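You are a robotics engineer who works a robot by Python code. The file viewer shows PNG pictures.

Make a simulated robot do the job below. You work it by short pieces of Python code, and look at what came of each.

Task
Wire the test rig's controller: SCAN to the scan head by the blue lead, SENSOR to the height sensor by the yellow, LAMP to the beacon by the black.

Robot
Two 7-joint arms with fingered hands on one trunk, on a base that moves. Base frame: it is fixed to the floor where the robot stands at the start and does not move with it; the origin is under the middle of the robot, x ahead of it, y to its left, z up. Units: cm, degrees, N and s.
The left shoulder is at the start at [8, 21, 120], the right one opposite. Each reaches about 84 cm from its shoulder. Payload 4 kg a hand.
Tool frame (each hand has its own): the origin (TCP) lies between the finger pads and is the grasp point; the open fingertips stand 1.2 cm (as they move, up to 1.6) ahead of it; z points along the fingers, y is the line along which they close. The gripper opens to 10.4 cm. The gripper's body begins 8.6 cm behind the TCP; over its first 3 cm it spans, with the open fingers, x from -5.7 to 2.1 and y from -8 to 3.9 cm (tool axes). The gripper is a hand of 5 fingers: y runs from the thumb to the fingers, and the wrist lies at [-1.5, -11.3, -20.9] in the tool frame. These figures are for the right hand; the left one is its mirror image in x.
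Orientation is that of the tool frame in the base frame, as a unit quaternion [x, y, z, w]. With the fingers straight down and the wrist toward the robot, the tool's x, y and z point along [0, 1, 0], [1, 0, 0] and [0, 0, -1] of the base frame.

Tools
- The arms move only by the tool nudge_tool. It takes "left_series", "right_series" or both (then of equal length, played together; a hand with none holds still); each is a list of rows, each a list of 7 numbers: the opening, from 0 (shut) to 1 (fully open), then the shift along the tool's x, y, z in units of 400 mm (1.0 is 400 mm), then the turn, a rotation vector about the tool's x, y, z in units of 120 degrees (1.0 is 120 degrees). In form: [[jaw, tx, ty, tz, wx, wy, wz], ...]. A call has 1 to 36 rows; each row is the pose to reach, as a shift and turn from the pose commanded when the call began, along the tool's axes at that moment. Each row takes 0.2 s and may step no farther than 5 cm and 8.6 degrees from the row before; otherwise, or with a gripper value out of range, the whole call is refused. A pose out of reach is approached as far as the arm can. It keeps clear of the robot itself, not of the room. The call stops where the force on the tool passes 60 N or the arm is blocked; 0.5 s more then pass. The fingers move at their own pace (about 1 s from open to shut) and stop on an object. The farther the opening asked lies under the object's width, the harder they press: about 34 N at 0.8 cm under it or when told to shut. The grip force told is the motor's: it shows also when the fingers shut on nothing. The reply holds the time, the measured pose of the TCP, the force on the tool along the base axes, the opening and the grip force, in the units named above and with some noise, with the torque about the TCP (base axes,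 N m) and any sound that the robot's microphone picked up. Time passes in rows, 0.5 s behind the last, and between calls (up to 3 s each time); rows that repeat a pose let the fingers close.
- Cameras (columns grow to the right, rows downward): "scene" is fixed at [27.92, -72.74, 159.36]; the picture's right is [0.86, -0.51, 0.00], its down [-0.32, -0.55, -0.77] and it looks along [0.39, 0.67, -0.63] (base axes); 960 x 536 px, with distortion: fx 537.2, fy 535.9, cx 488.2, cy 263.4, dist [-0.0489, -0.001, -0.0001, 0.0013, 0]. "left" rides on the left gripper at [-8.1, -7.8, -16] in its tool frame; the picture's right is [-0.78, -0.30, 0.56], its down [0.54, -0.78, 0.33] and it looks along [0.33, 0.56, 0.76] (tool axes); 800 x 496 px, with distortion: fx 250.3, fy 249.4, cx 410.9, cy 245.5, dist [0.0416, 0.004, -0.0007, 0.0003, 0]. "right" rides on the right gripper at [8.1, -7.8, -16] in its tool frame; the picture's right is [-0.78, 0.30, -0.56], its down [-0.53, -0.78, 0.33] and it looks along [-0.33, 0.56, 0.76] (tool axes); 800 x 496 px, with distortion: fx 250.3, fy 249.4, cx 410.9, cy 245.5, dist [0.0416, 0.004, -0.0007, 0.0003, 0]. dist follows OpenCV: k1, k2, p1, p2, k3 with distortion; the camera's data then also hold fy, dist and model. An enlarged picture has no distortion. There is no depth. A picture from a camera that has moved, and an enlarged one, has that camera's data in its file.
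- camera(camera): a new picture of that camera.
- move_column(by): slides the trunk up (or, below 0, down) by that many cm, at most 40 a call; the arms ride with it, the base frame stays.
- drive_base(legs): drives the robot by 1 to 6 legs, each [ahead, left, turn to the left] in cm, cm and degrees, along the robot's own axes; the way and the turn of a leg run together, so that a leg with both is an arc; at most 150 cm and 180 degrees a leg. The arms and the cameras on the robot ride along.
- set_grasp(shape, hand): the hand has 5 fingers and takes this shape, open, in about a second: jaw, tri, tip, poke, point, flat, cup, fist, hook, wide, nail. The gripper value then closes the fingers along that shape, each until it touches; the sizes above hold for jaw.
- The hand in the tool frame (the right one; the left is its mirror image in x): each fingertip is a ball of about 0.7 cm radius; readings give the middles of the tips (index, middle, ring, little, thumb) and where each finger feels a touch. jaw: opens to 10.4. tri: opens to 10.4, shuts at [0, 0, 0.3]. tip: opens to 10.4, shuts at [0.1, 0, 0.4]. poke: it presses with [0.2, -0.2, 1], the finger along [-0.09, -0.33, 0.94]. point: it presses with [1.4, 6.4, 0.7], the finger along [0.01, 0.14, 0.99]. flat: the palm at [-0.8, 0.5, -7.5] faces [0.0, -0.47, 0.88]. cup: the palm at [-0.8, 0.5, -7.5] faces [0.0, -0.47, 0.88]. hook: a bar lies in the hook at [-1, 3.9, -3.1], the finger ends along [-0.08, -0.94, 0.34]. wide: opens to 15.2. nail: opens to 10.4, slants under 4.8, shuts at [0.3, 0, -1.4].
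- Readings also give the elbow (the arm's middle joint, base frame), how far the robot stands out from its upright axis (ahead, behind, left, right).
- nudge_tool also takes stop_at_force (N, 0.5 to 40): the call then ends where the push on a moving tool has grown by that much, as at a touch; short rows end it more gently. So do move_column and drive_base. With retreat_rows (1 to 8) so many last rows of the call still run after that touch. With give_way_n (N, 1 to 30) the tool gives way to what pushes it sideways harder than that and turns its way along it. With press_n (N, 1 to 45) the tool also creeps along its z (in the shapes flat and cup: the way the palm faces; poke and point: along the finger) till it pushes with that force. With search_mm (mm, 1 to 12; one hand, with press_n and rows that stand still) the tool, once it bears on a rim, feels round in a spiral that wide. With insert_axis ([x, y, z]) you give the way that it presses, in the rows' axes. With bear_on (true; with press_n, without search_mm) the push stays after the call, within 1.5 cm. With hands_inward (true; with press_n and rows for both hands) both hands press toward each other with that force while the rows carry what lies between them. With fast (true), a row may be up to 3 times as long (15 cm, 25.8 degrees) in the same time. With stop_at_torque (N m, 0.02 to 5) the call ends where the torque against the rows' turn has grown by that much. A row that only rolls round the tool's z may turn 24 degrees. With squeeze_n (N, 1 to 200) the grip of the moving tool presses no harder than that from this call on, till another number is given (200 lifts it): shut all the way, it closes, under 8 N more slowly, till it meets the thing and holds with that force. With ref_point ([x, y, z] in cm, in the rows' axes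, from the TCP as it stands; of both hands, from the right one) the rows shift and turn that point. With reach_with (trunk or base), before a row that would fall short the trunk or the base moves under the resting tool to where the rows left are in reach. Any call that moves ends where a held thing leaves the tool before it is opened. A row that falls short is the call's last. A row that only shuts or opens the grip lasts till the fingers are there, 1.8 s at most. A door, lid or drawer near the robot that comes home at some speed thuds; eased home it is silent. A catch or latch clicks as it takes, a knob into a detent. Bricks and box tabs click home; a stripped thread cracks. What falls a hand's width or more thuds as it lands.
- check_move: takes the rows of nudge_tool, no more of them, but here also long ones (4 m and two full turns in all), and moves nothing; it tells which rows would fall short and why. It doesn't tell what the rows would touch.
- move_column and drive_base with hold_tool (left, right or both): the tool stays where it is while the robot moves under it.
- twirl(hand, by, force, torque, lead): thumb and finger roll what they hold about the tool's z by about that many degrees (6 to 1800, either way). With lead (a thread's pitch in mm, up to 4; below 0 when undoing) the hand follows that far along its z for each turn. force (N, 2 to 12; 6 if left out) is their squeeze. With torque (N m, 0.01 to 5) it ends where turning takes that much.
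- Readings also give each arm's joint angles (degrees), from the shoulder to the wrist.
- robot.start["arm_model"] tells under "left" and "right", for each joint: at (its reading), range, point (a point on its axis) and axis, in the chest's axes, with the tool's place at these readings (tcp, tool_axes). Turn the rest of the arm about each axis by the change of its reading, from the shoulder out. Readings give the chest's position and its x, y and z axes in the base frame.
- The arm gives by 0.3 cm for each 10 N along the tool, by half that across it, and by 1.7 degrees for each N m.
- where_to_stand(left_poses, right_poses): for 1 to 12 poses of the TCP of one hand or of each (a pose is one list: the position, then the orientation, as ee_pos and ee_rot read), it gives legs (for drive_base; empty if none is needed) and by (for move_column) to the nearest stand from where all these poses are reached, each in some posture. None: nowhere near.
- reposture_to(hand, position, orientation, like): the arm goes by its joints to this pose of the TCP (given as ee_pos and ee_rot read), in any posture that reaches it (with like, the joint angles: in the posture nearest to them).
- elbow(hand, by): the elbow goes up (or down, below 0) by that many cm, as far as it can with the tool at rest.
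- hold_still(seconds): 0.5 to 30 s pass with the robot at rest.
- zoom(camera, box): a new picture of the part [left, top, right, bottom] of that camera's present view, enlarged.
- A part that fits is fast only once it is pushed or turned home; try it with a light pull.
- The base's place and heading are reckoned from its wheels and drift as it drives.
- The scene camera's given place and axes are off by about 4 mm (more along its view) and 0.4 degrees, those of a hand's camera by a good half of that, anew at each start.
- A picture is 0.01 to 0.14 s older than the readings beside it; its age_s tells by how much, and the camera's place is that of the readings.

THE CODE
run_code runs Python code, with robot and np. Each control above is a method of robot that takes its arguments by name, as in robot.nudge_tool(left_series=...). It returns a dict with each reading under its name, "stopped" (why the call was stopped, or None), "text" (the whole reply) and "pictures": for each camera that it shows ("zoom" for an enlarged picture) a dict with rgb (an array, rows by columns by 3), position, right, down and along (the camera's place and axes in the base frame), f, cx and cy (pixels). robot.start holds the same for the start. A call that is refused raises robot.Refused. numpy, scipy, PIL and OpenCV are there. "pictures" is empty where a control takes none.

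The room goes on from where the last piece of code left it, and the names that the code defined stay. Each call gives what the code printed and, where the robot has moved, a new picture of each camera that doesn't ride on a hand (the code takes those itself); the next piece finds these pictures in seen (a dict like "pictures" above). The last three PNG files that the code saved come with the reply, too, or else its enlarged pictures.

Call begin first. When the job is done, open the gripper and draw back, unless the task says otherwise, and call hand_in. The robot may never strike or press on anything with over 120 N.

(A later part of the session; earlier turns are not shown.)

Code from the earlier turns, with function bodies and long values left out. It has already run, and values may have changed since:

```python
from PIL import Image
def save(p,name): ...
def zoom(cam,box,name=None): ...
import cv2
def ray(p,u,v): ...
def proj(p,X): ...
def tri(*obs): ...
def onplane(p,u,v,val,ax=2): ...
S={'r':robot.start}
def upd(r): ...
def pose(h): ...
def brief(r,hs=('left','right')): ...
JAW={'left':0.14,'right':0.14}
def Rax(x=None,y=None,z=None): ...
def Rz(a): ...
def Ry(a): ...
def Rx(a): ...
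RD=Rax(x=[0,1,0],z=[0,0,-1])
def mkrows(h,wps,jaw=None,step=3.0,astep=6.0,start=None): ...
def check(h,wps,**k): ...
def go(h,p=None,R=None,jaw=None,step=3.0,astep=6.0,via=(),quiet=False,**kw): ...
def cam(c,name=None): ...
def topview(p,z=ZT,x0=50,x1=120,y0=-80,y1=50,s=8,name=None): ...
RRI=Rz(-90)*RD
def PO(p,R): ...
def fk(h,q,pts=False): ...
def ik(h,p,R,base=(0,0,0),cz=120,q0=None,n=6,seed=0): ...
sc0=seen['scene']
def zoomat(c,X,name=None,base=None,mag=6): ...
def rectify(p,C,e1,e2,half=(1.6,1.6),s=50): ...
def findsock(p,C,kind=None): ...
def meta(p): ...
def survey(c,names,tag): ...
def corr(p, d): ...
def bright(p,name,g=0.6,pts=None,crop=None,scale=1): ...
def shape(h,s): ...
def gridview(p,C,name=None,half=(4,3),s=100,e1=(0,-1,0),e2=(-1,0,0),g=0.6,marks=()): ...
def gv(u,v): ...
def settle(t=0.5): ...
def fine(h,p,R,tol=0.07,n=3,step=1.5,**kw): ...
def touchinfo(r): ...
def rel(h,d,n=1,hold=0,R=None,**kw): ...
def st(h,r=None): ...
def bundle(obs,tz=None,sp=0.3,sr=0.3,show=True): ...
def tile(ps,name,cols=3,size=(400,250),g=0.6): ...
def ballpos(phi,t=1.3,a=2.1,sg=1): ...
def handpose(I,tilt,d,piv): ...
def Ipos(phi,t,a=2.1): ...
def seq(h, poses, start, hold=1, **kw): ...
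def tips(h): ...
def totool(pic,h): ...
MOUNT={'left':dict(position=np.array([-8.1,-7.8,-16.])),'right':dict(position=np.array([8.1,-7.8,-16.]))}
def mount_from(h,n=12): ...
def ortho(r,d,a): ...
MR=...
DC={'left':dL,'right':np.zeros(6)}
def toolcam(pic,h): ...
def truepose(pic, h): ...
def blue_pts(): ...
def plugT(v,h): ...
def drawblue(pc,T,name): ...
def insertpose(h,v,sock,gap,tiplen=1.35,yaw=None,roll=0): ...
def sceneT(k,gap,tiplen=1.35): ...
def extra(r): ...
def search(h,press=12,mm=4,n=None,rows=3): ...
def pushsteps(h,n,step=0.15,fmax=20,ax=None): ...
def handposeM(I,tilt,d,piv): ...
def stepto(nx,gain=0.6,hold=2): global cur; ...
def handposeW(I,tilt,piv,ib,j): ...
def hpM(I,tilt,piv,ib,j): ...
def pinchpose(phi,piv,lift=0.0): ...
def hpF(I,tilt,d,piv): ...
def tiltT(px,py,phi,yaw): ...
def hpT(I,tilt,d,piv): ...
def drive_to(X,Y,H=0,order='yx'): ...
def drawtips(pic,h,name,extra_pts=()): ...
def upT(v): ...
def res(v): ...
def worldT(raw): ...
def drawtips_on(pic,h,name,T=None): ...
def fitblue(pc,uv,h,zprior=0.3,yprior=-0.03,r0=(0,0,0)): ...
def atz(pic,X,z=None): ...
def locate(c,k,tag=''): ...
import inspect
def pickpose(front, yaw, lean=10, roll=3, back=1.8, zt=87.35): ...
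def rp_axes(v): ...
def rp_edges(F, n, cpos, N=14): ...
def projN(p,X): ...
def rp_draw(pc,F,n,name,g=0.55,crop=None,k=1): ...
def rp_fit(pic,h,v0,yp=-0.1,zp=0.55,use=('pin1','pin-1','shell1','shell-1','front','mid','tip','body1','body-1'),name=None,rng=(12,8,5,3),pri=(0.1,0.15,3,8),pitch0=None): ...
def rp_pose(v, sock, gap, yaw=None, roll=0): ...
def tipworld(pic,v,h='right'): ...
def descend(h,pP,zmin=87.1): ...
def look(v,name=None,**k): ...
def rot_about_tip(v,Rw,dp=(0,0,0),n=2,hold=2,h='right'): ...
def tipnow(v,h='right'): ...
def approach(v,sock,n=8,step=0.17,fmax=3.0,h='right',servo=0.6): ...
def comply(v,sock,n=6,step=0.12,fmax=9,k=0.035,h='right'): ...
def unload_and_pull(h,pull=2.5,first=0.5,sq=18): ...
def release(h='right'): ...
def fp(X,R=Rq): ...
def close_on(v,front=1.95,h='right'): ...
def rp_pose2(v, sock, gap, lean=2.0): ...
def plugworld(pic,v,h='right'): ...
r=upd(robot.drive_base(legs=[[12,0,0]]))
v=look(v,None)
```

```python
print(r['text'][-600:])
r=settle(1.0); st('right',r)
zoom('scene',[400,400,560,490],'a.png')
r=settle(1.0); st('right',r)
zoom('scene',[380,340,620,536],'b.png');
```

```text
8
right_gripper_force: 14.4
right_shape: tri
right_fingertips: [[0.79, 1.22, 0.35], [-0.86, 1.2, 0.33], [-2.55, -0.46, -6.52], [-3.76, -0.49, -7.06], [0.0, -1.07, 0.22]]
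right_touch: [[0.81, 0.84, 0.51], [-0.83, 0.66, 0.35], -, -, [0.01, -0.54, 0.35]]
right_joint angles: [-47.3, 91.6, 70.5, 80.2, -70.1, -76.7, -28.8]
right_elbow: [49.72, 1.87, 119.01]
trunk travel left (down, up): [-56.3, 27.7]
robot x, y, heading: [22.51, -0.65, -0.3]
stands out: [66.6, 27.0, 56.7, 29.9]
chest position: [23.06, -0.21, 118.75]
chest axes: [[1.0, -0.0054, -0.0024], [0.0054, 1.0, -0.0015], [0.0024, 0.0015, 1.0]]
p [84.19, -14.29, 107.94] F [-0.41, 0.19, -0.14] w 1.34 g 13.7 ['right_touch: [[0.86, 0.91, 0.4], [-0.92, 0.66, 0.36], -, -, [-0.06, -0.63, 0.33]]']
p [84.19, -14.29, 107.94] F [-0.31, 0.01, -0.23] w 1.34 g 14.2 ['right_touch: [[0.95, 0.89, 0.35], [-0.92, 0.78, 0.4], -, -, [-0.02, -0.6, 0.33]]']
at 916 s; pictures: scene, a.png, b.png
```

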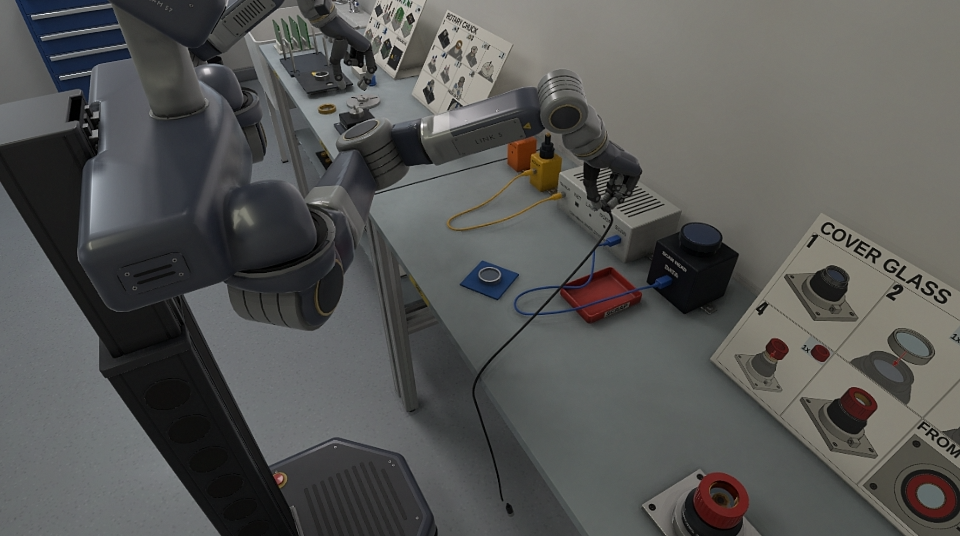

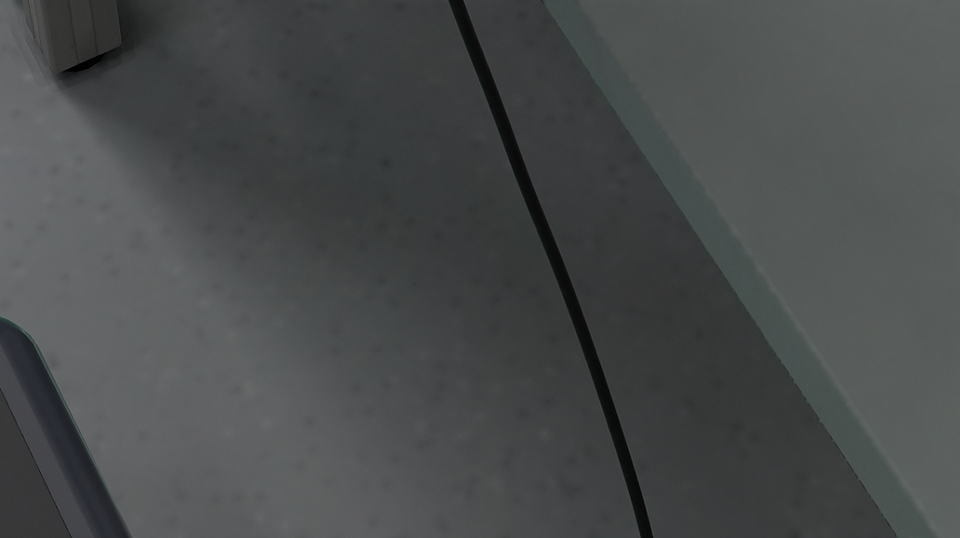

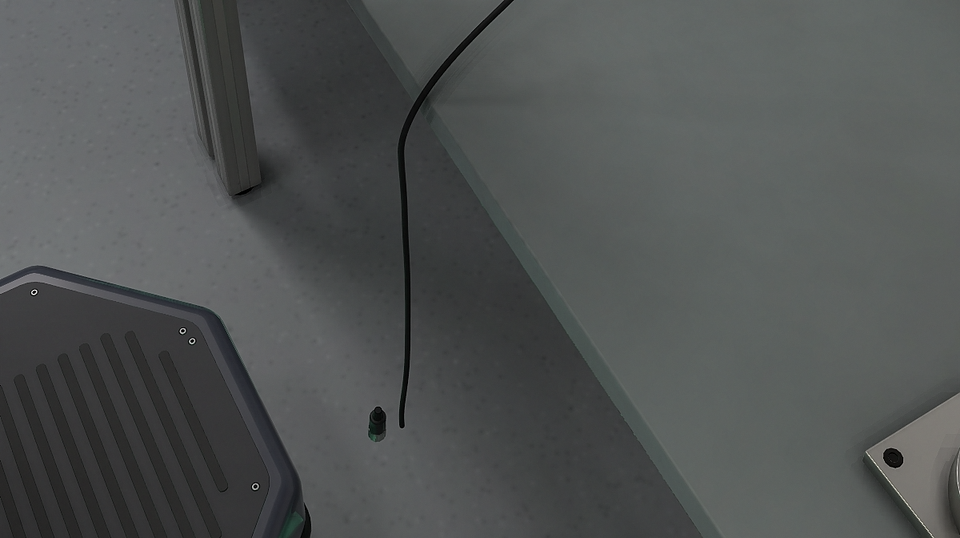

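```python
sc=seen['scene']
for uv in [(477,482),(508,508),(474,446)]:
    print(np.round(onplane(sc,*uv,55.5,0),1))
print(np.round(onplane(sc,486,366,86.3),1))
RH=Ry(-90)*RRI
q=S['r']['right_joint angles']
p0,R0=pose('right')
for lean,yaw in [(90,0),(70,0),(70,20),(70,40),(60,30),(80,30)]:
    R=Rz(yaw)*Ry(-lean)*RRI
    print(lean,yaw,[ik('right',(80,-18,z),R,base=(22.5,-0.6,0),cz=146,q0=q,n=1)[0][:3] for z in (150,185)])
r=check('right',[([80,-18,123],Rz(20)*Ry(-70)*RRI),([80,-18,158],Rz(20)*Ry(-80)*RRI)])
```

```text
[ 55.5 -21.   50.1]
[ 55.5 -33.1  59.8]
[ 55.5 -20.1  63.1]
[ 58.3 -20.2  86.3]
90 0 [(0.0, 40, [-67.0, 56.0, 52.0, 107.0, -90.0, -44.0, 112.0]), (0.0, 15, [-37.0, 109.0, 12.0, 61.0, -79.0, -77.0, 97.0])]
70 0 [(0.0, 41, [-66.0, 73.0, 51.0, 102.0, -93.0, -58.0, 89.0]), (0.28, 0, [-27.0, 124.0, 0.0, 38.0, -62.0, -98.0, 94.0])]
70 20 [(0.0, 34, [-60.0, 73.0, 53.0, 113.0, -57.0, -62.0, 54.0]), (0.0, 0, [-26.0, 124.0, 13.0, 50.0, -53.0, -94.0, 75.0])]
70 40 [(0.0, 32, [-50.0, 82.0, 61.0, 115.0, -32.0, -78.0, 24.0]), (0.0, 1, [3.0, 123.0, -2.0, 52.0, 5.0, -100.0, 78.0])]
60 30 [(0.0, 37, [-55.0, 83.0, 53.0, 110.0, -55.0, -74.0, 35.0]), (2.36, 0, [-8.0, 124.0, -0.0, 49.0, -18.0, -104.0, 74.0])]
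80 30 [(0.0, 28, [-57.0, 69.0, 60.0, 119.0, -29.0, -63.0, 41.0]), (0.0, 7, [-20.0, 117.0, 14.0, 64.0, -35.0, -92.0, 73.0])]
right hand would fall short: row 12 (row 12: the arm would meet the robot's body; short by 2.2 cm and 1.0 degrees; the last pose is in reach with the trunk moved by 5.0 cm; with reach_with the robot looks for a place from which the rows are in reach)
right fingertips at the last pose, as now bent (base frame): [[80.6, -19.2, 158.8], [80.3, -19.2, 157.1], [73.2, -20.0, 156.7], [72.5, -20.2, 155.6], [79.6, -17.0, 158.0]]
at 919 s; pictures: scene
```

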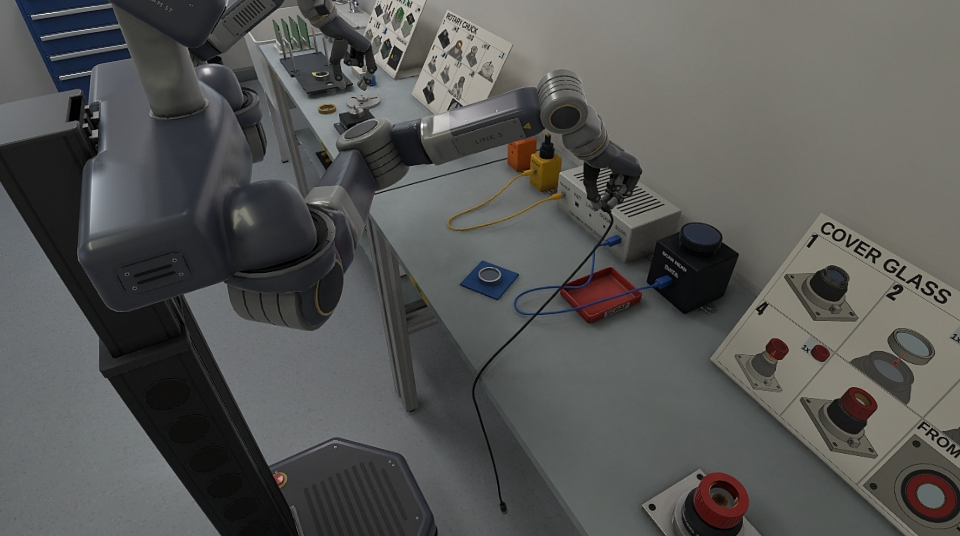

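```python
RU=Rz(5)*Ry(-85)*RRI
r=check('right',[([82,-20,121],RU),([82,-20,149],RU)])
r=check('right',[([82,-22,121],RU),([82,-24,149],RU)])
```

```text
every row is in reach
right fingertips at the last pose, as now bent (base frame): [[82.3, -21.3, 149.8], [82.1, -21.1, 148.1], [75.1, -20.1, 147.1], [74.5, -20.2, 145.9], [82.0, -19.0, 149.0]]
every row is in reach
right fingertips at the last pose, as now bent (base frame): [[82.3, -25.3, 149.8], [82.1, -25.2, 148.1], [75.1, -24.2, 147.1], [74.5, -24.2, 145.9], [82.0, -23.0, 149.0]]
at 924 s; pictures: scene
```

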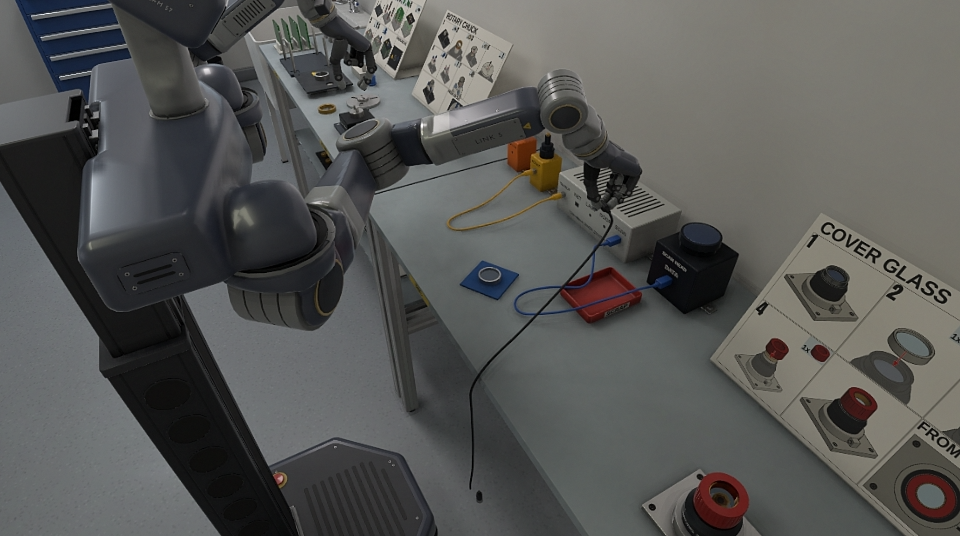

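```python
r=upd(robot.move_column(by=26)); print(r['stopped'],r['right_ee_pos'],r['chest position'],r['right_width'],r['trunk travel left (down, up)'])
r=go('right',[82,-20,140],RU,step=2,astep=5,quiet=True); st('right',r); print(r['right_joint angles'],r['right_elbow'])
v=look(v,None)
r=upd(robot.drive_base(legs=[[-22,0,0]])); print(r['robot x, y, heading'],r['stopped'],r['right_ee_pos'],r['right_width'],extra(r))
cam('right','a.png');
```

```text
None [84.04, -14.21, 133.76] [23.09, -0.01, 144.94] 1.22 [-82.3, 1.7]
  >> ['heard: thud', 'stopped in row 16 (right hand): the held thing left the tool; the commanded pose is now the measured one']
p [82.86, -17.82, 137.74] F [0.1, -0.5, 0.3] w 0.02 g 2.7 ['heard: thud', 'stopped in row 16 (right hand): the held thing left the tool; the commanded pose is now the measured one']
[-65.0, 84.4, 85.2, 113.0, -31.2, -42.5, -4.6] [41.55, 6.54, 141.88]
v [ 1.79  0.07  0.49  3.76 -1.96] tip [2.69 0.12 0.46] axis at x=0 [ 0.   -0.05  0.55]
[1.08, -0.25, -0.2] None [60.74, -17.5, 137.8] 0.02 []
at 941 s; pictures: scene, a.png
```

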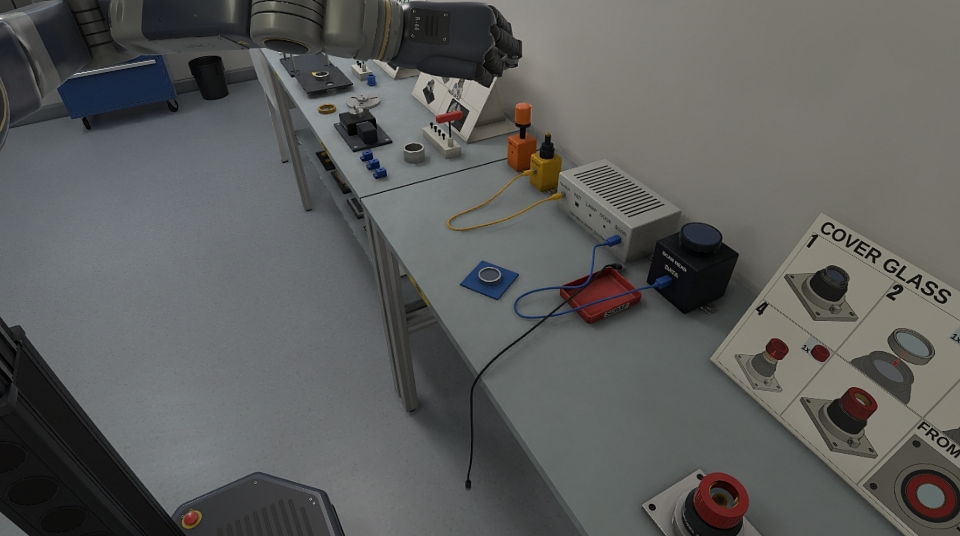

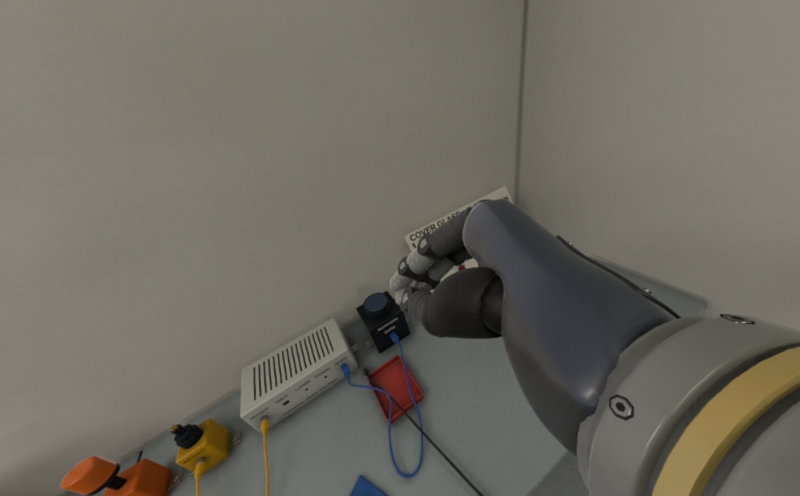

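```python
s1=zoom('scene',[540,230,700,320],'a.png')
now=cam('scene')
a=np.asarray(sc0['rgb']).astype(float); b=np.asarray(now['rgb']).astype(float)
Image.fromarray(np.vstack([cv2.resize(x[230:340,440:680].astype(np.uint8),None,fx=4,fy=4,interpolation=cv2.INTER_CUBIC) for x in (a,b)])).save('b.png')
zoomat('right',[90,-12,87],'c.png',mag=6);
```

```text
at 947 s; pictures: a.png, b.png, c.png
```

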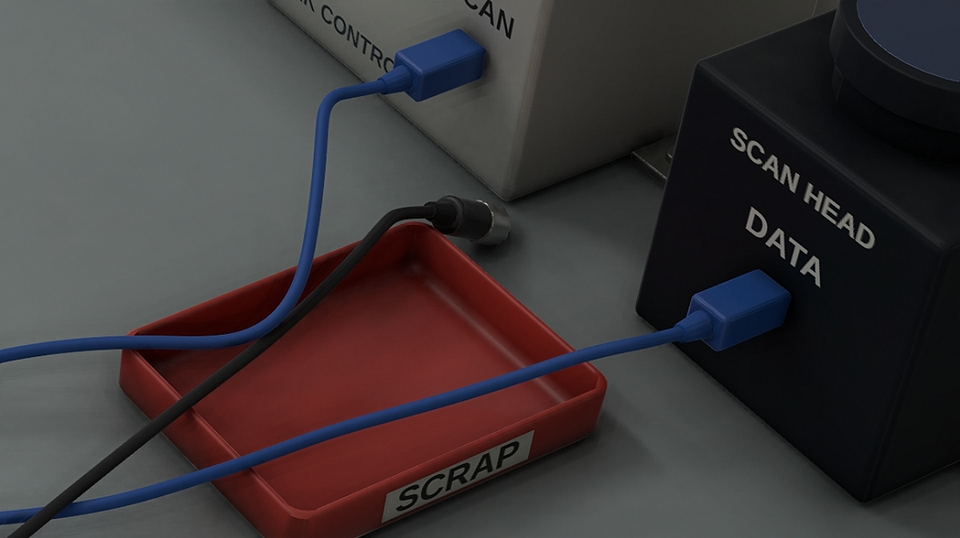

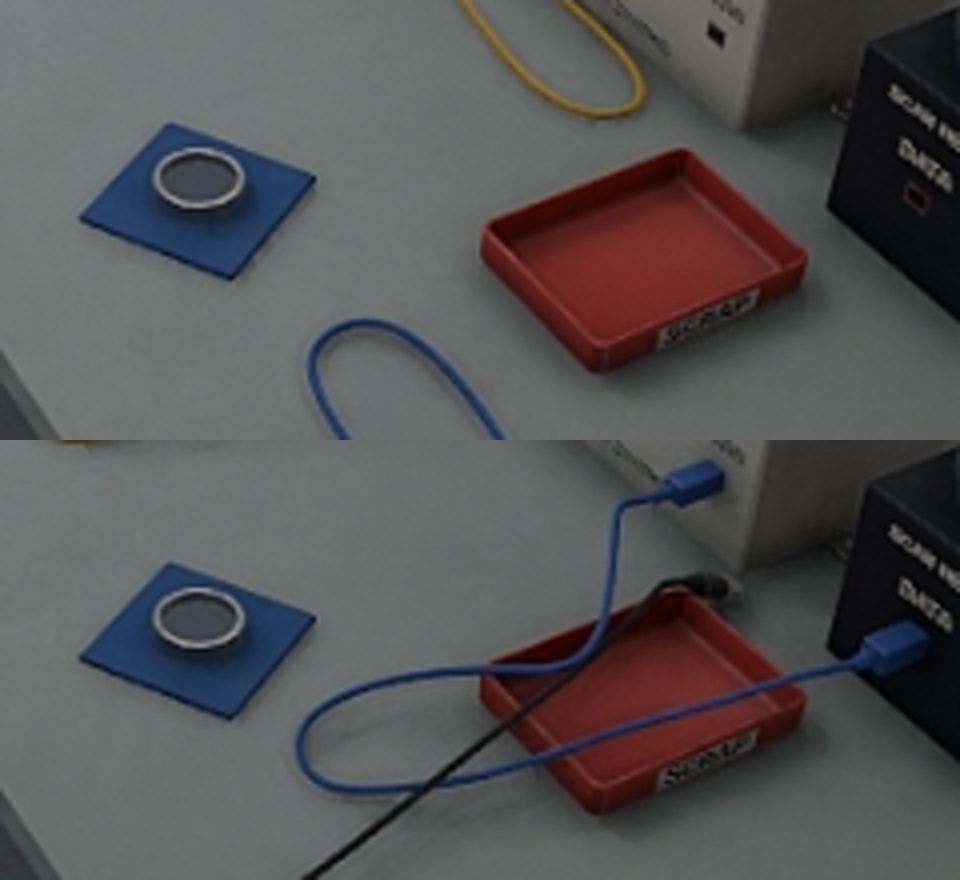

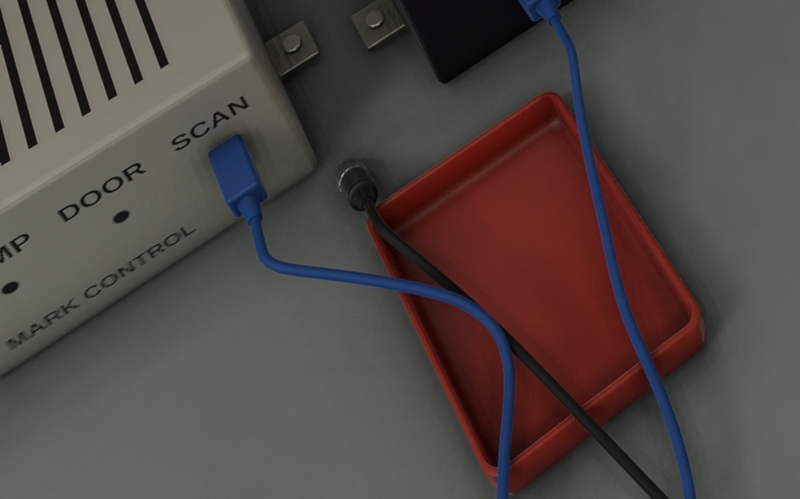

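```python
shape('right','hook'); T=[]
for j in (1.0,0.5,0.25,0.0):
    JAW['right']=j; r=rel('right',[0,0,0],hold=3,squeeze_n=20); print(j,r['right_fingertips'],r['right_width'],r['right_gripper_force'])
    z=zoom('right',[350,170,610,370]); T.append(cv2.resize((255*(np.asarray(z['rgb'])/255.)**0.6).astype(np.uint8),(520,400)))
Image.fromarray(np.vstack([np.hstack(T[:2]),np.hstack(T[2:])])).save('a.png')
zoom('scene',[380,0,560,100],'b.png')
zoom('scene',[540,230,700,320],'c.png');
```

```text
[[0.82, 3.52, -1.51], [-0.96, 4.04, -0.8], [-2.88, 3.59, -1.31], [-4.77, 2.58, -2.9], [4.84, 4.9, -4.2]] 3.99
1.0 [[0.73, 3.3, -1.72], [-1.0, 3.73, -1.03], [-2.84, 3.11, -1.6], [-4.64, 2.1, -3.05], [4.84, 4.9, -4.2]] 3.98 0.0
0.5 [[0.71, 1.19, -3.41], [-0.92, 1.34, -2.83], [-2.74, 0.78, -3.25], [-4.38, 0.41, -4.53], [4.84, 4.9, -4.2]] 1.99 0.1
0.25 [[0.78, 0.63, -4.4], [-1.01, 0.59, -4.01], [-2.66, 0.22, -4.48], [-4.38, -0.02, -5.34], [4.86, 4.92, -4.19]] 1.0 0.0
0.0 [[0.75, 0.33, -5.78], [-1.02, 0.41, -5.53], [-2.76, 0.08, -5.95], [-4.4, -0.09, -6.18], [3.87, 5.37, -4.29]] 0.08 19.8
at 961 s; pictures: scene, a.png, b.png, c.png
```

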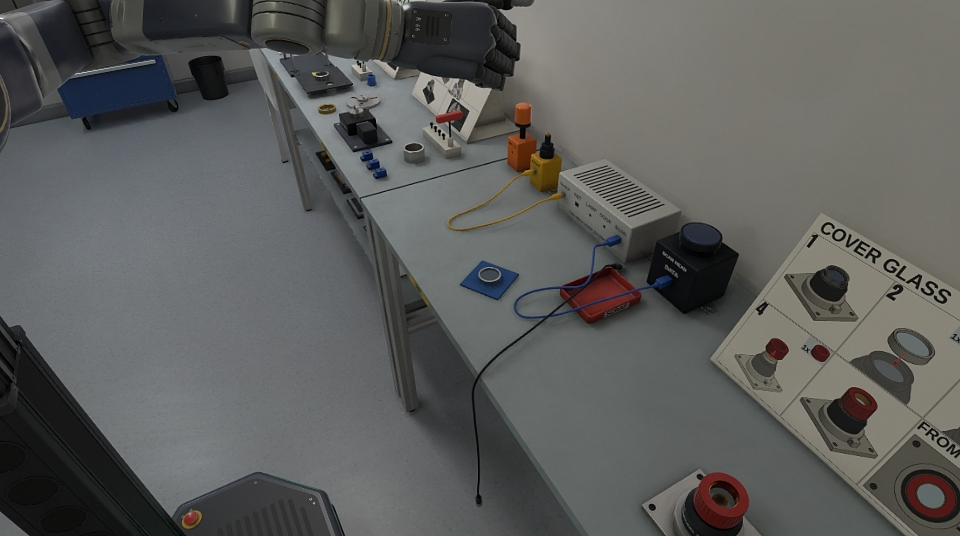

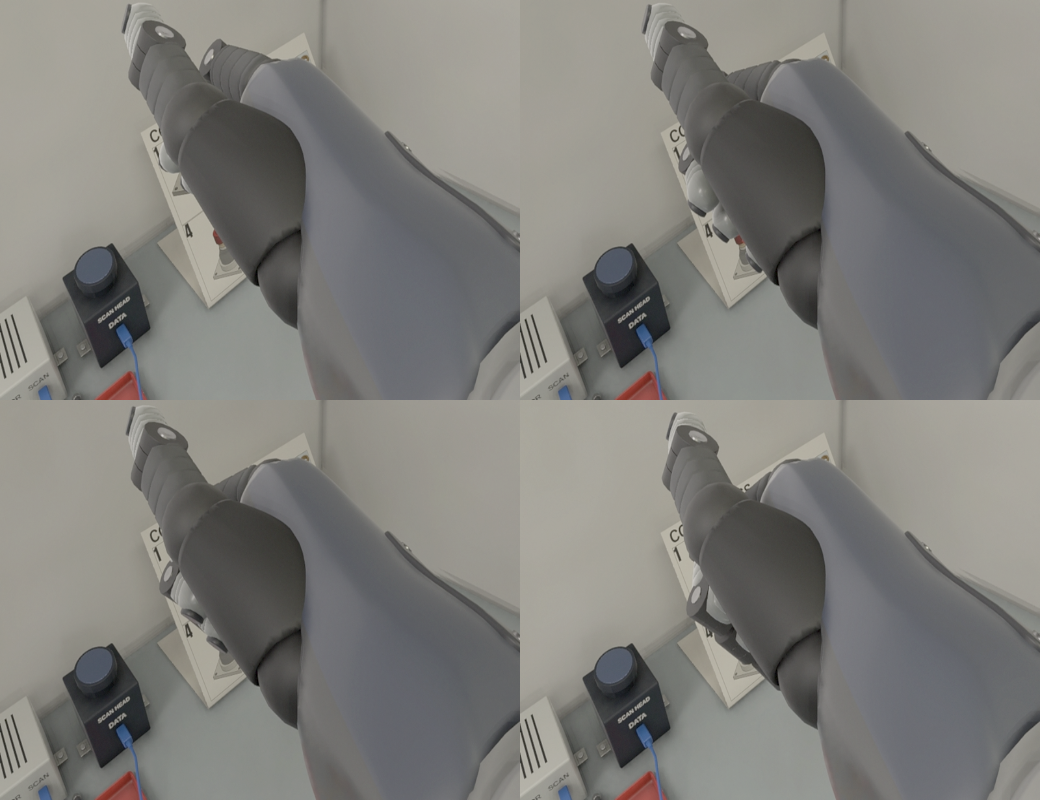

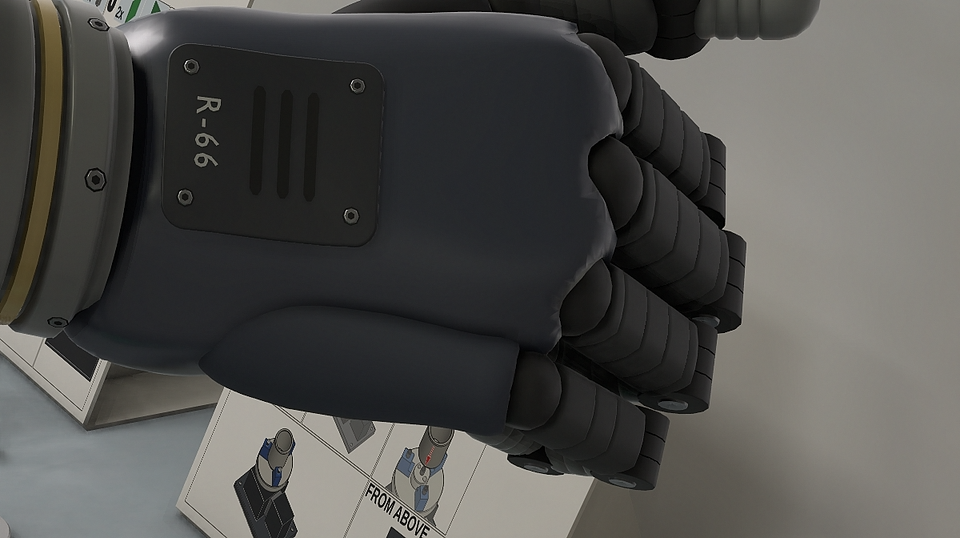

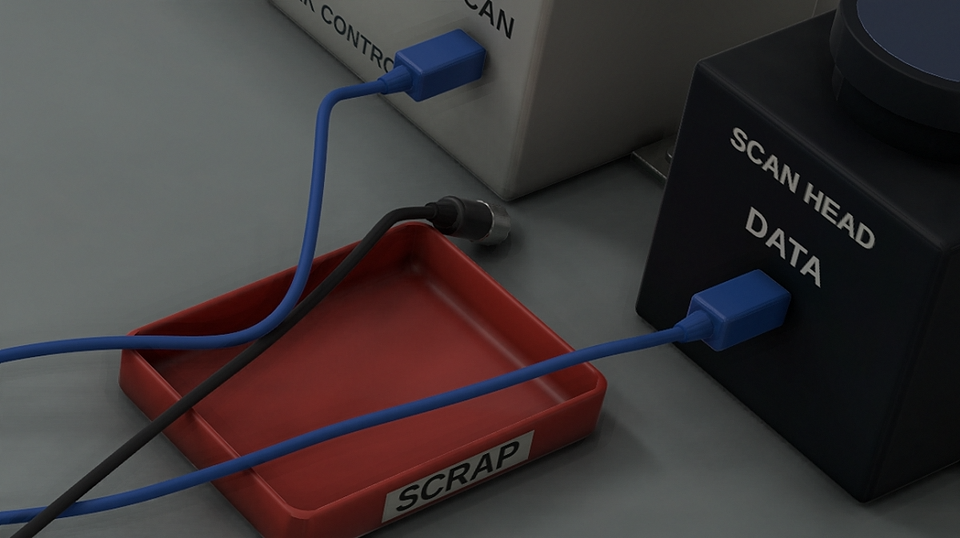

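```python
JAW['right']=1.0; rel('right',[0,0,0],hold=2)
r=upd(robot.drive_base(legs=[[-6,-3,0]])); print(r['robot x, y, heading'],r['stopped'],r['right_ee_pos'],r['left_ee_pos'])
RHk=Rz(15)*RH
r=go('right',[44,-26,118],RHk); print(r['right_joint angles'],r['right_elbow'])
for by in (-32,-28):
    r=upd(robot.move_column(by=by)); print(r['stopped'],r['right_ee_pos'],r['left_ee_pos'],r['chest position'],r['right_elbow'])
settle()
cam('right','a.png');cam('left','b.png');
```

```text
[-5.02, -3.02, 0.0] None [54.38, -20.92, 137.98] [30.54, 36.88, 142.54]
t=966.8 stopped=None
 right p=[44.49, -25.66, 117.84] q=[0.703, 0.091, 0.699, -0.092] F=[-0.2, 0.1, 0.2] M=[-0.01, 0.0, -0.02] w=4.01 g=0.1
[-95.9, 46.4, 136.1, 103.2, 107.7, -25.8, -53.0] [-0.71, -1.48, 125.62]
None [44.5, -25.71, 85.84] [31.03, 37.37, 110.18] [-4.84, -3.03, 113.37] [-0.53, -1.8, 94.01]
None [44.29, -25.89, 57.95] [31.02, 37.16, 82.18] [-4.84, -3.11, 85.35] [-0.45, -1.5, 66.11]
at 976 s; pictures: scene, a.png, b.png
```

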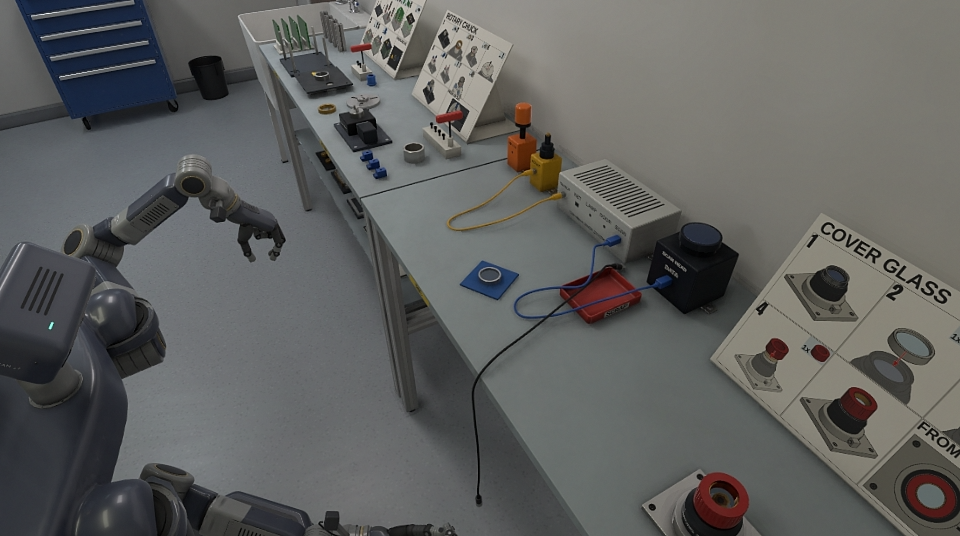

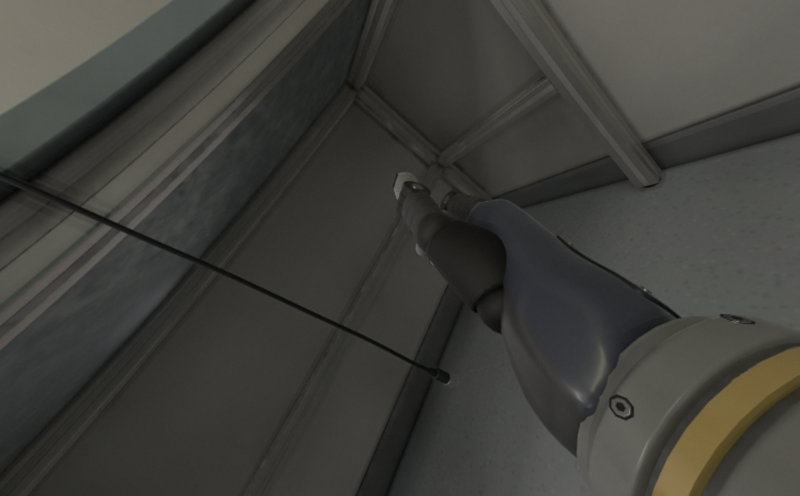

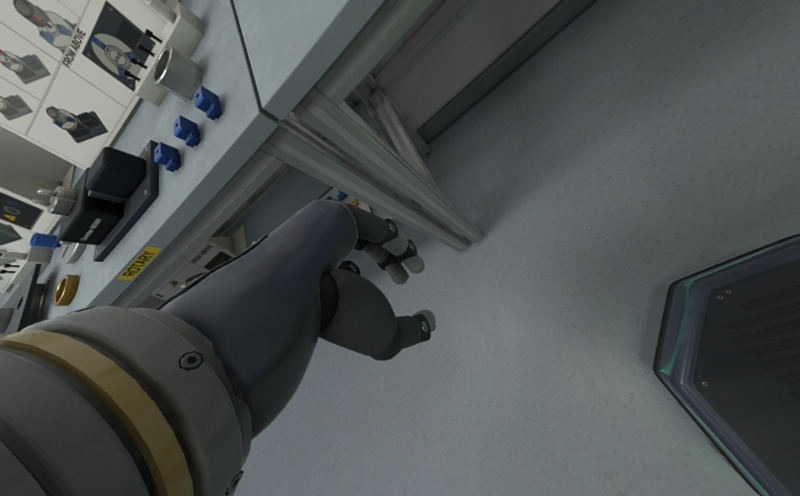

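```python
T=[]; PP=[]
for i in range(8):
    r=robot.camera(camera='right'); p_=r['pictures']['right']; PP.append(p_)
    im=(255*(np.asarray(p_['rgb'])/255.)**0.5).astype(np.uint8)[320:440,370:520].copy(); im=cv2.resize(im,None,fx=2,fy=2); cv2.putText(im,'%.2f'%r.get('time',0),(2,14),0,0.5,(255,255,0),1); T.append(im)
Image.fromarray(np.vstack([np.hstack(T[:4]),np.hstack(T[4:])])).save('a.png')
print(r.keys())
X=tri([corr(PP[-1],DC['right']),seen['scene']],[(443,377),(479,500)]) if False else None
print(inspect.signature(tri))
for nm,p,R,b,cz in [('grab',(58.8,-18,52),RHk,(-5,-3,0),85),('now',(44.3,-25.9,58),RHk,(-5,-3,0),85)]:
    for o in ik('right',p,R,base=b,cz=cz,q0=[20,20,-20,100,0,0,0],n=6): print(nm,o)
```

```text
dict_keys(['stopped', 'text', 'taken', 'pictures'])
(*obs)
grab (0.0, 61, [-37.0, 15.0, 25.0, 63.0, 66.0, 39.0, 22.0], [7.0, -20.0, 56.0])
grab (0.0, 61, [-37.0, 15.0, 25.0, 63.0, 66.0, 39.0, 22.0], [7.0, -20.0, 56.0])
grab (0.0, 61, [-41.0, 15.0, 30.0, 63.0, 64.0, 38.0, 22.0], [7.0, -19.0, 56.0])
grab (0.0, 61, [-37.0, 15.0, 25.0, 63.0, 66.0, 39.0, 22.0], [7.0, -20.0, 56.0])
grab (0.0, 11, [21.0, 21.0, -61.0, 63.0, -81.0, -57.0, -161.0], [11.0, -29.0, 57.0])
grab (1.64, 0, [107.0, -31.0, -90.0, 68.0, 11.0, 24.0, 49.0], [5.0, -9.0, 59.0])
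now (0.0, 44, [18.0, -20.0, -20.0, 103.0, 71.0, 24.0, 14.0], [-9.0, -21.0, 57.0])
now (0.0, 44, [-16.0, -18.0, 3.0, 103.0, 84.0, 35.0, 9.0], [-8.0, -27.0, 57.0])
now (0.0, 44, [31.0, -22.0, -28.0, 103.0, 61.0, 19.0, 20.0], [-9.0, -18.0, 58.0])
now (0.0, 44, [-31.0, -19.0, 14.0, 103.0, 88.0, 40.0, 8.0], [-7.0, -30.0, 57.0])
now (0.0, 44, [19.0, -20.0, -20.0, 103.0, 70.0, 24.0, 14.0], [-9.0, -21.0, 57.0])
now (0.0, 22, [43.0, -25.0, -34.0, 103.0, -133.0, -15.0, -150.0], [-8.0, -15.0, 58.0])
at 976 s; pictures: a.png
```

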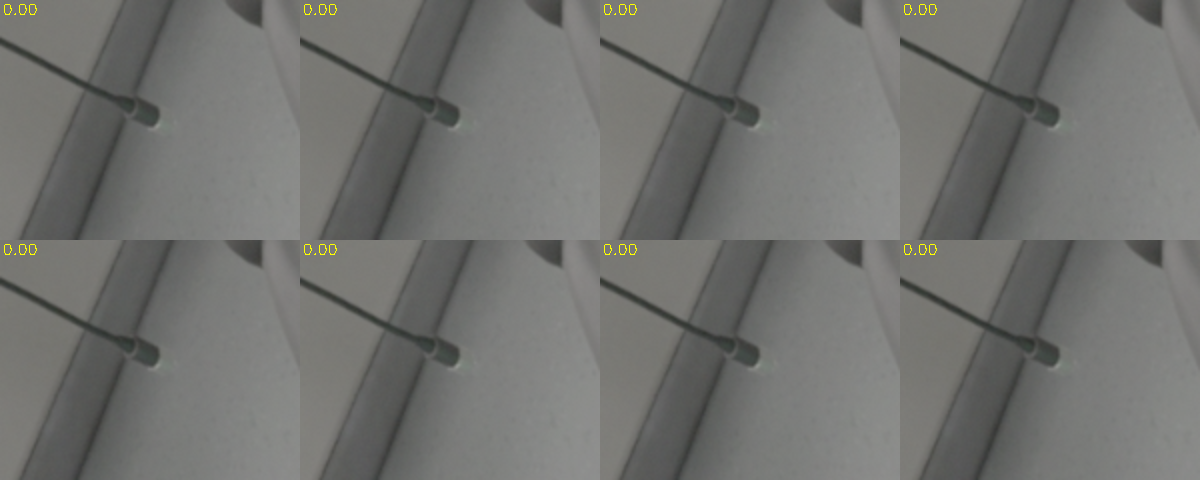

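```python
r=upd(robot.reposture_to(hand='right',position=[46,-26,55],orientation=[float(x) for x in RHk.as_quat()],like=[10,-10,-12,95,75,25,12])); print(r['stopped'],r['right_ee_pos'],r['right_joint angles'],r['right_elbow'],extra(r))
Rl=Rz(-75)*Ry(-35)*RD
check('left',[([42,8,68],Rl)])
```

```text
None [46.06, -25.88, 54.98] [7.8, -15.5, -13.6, 95.3, 68.7, 29.2, 20.0] [-7.14, -23.27, 56.76] []
every row is in reach
left fingertips at the last pose, as now bent (base frame): [[41.6, 5.7, 68.9], [43.2, 6.2, 68.9], [43.4, 12.1, 72.1], [44.3, 12.9, 72.5], [41.5, 9.4, 66.5]]
at 981 s; pictures: scene
```

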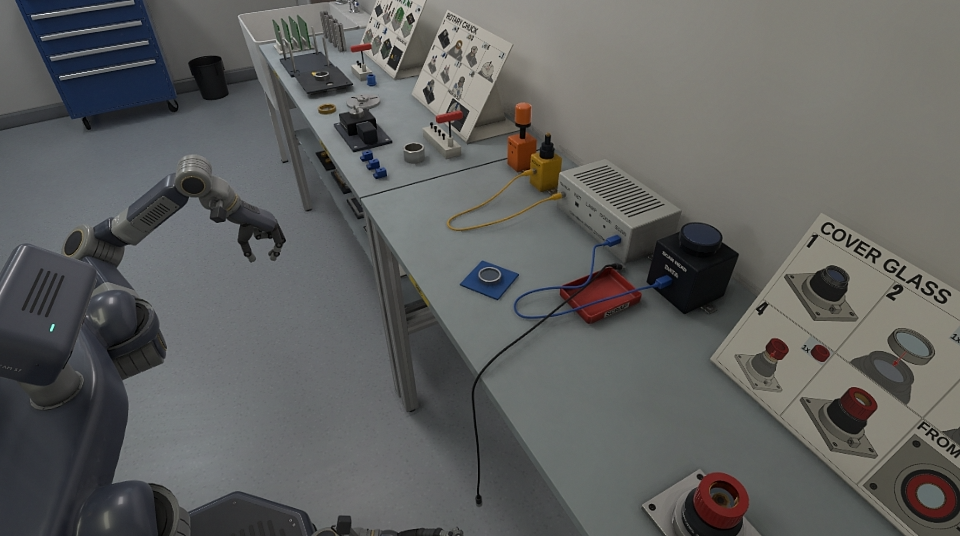

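```python
def camat(h,p,R):
    q=dict(f=250.3,fy=249.4,cx=410.9,cy=245.5,dist=None); q['position']=np.array(p)+R.apply(MOUNT[h]['position']); M=R.as_matrix()@MR[h]; q['right'],q['down'],q['along']=M.T; return q
for p,R in [((44,2,62),Rz(-60)*Ry(-60)*RD),((46,0,60),Rz(-50)*Ry(-60)*RD),((47,3,64),Rz(-55)*Ry(-65)*RD)]:
    c=camat('left',p,R); print(c['position'].round(0),projN(c,np.array([[55,-21,50.]])).round(0))
Rl=Rz(-50)*Ry(-60)*RD
check('left',[([46,2,62],Rl)])
r=go('left',[46,2,62],Rl); settle(); print(r['left_joint angles'],r['left_elbow'])
pL=cam('left','a.png'); pR=cam('right','b.png')
```

```text
[28. 13. 63.] [[512. 306.]]
[28.  8. 61.] [[534. 288.]]
[30. 13. 64.] [[562. 320.]]
every row is in reach
left fingertips at the last pose, as now bent (base frame): [[46.1, 0.2, 63.6], [47.4, 1.3, 63.6], [44.6, 7.4, 64.1], [45.0, 8.6, 64.3], [45.4, 2.5, 59.9]]
t=984.3 stopped=None
 left p=[45.91, 1.58, 62.02] q=[0.814, 0.294, 0.169, 0.471] F=[-0.2, 0.4, 0.4] M=[0.01, -0.03, 0.05] w=2.73 g=0.1
[79.0, 18.0, -87.3, 97.5, 109.6, -38.9, -86.1] [3.11, 27.35, 56.82]
at 985 s; pictures: scene, a.png, b.png
```

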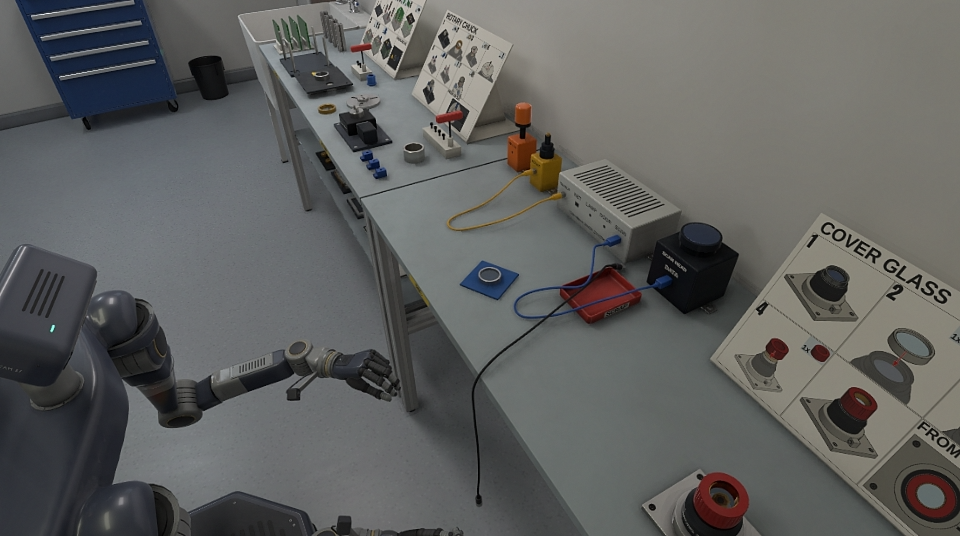

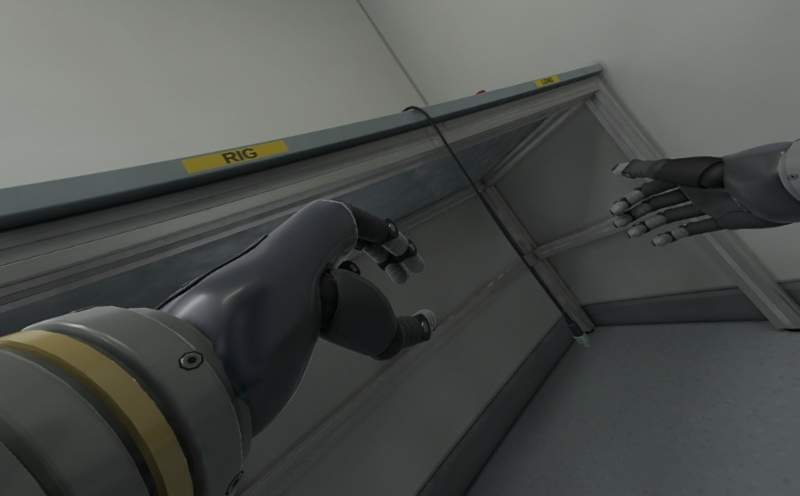

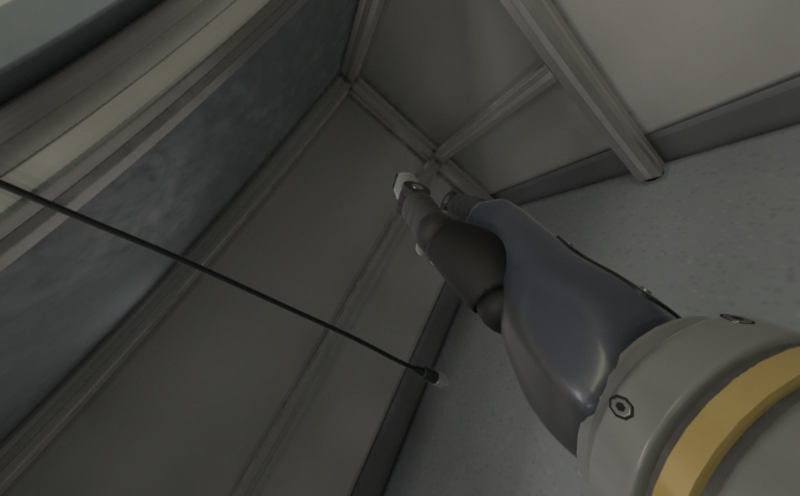

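```python
zL=zoom('left',[513,293,646,376]); zR=zoom('right',[367,335,500,418])
bright(zL,'a.png'); bright(zR,'b.png')
print(tri((corr(pL,DC['left']),579,335),(corr(pR,DC['right']),436,378)))
```

```text
(array([ 54.9 , -21.23,  43.03]), [0.01, 0.01])
at 985 s; pictures: a.png, b.png
```

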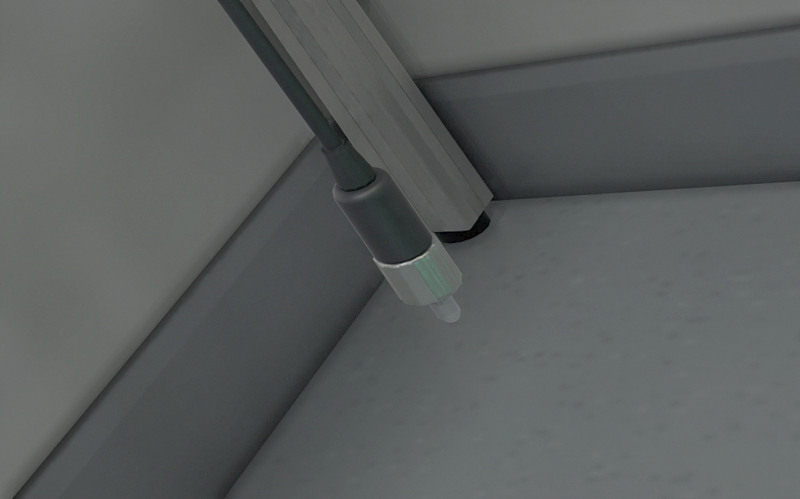

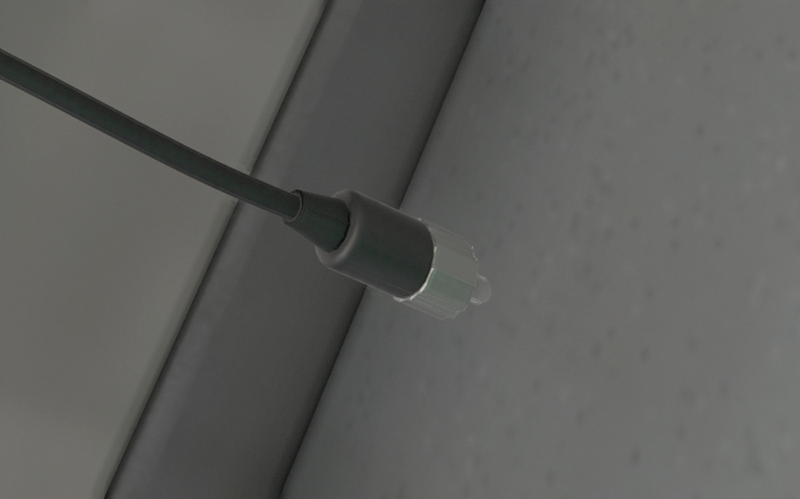

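```python
cl,cr=corr(zL,DC['left']),corr(zR,DC['right'])
print(tri((cl,403,247),(cr,412,259)),tri((cl,335,147),(cr,295,206)))
Pc=tri((cl,403,247),(cr,412,259))[0]+[0,0,0.38]
r=upd(robot.move_column(by=-9)); print(r['stopped'],r['right_ee_pos'],r['left_ee_pos'],r['chest position'],r['right_elbow'])
def hk(X,t,R=None):
    R=RHk if R is None else R
    return np.array(X)-R.apply(t)
r=go('right',hk(Pc,[-1.6,0.3,3.0]),RHk,quiet=True)
r=go('right',hk(Pc,[-1.6,0.3,-3.6]),RHk,step=1.0); settle(); print(r['right_joint angles'],r['right_elbow'],r['right_fingertips'])
zoomat('left',Pc,'a.png',mag=4); bright(zoomat('left',Pc,None,mag=4),'a.png'); bright(zoom('right',[330,150,570,330]),'b.png')
```

```text
(array([ 54.88, -21.26,  43.14]), [0.02, 0.02]) (array([ 54.83, -21.21,  46.01]), [0.02, 0.02])
None [45.84, -26.11, 46.11] [45.92, 1.65, 52.97] [-4.94, -3.12, 76.21] [-6.84, -23.41, 47.94]
t=989.2 stopped=None
 right p=[58.26, -20.11, 45.29] q=[0.702, 0.096, 0.7, -0.094] F=[-0.3, 0.5, 0.4] M=[0.02, 0.01, -0.02] w=4.01 g=0.1
[2.3, 11.1, -23.8, 71.5, 85.3, 42.4, 12.2] [6.75, -25.01, 46.5] [[0.7, 3.22, -1.72], [-0.94, 3.67, -0.96], [-2.77, 3.1, -1.49], [-4.62, 2.11, -3.03], [4.87, 4.84, -4.2]]
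at 990 s; pictures: scene, a.png, b.png
```

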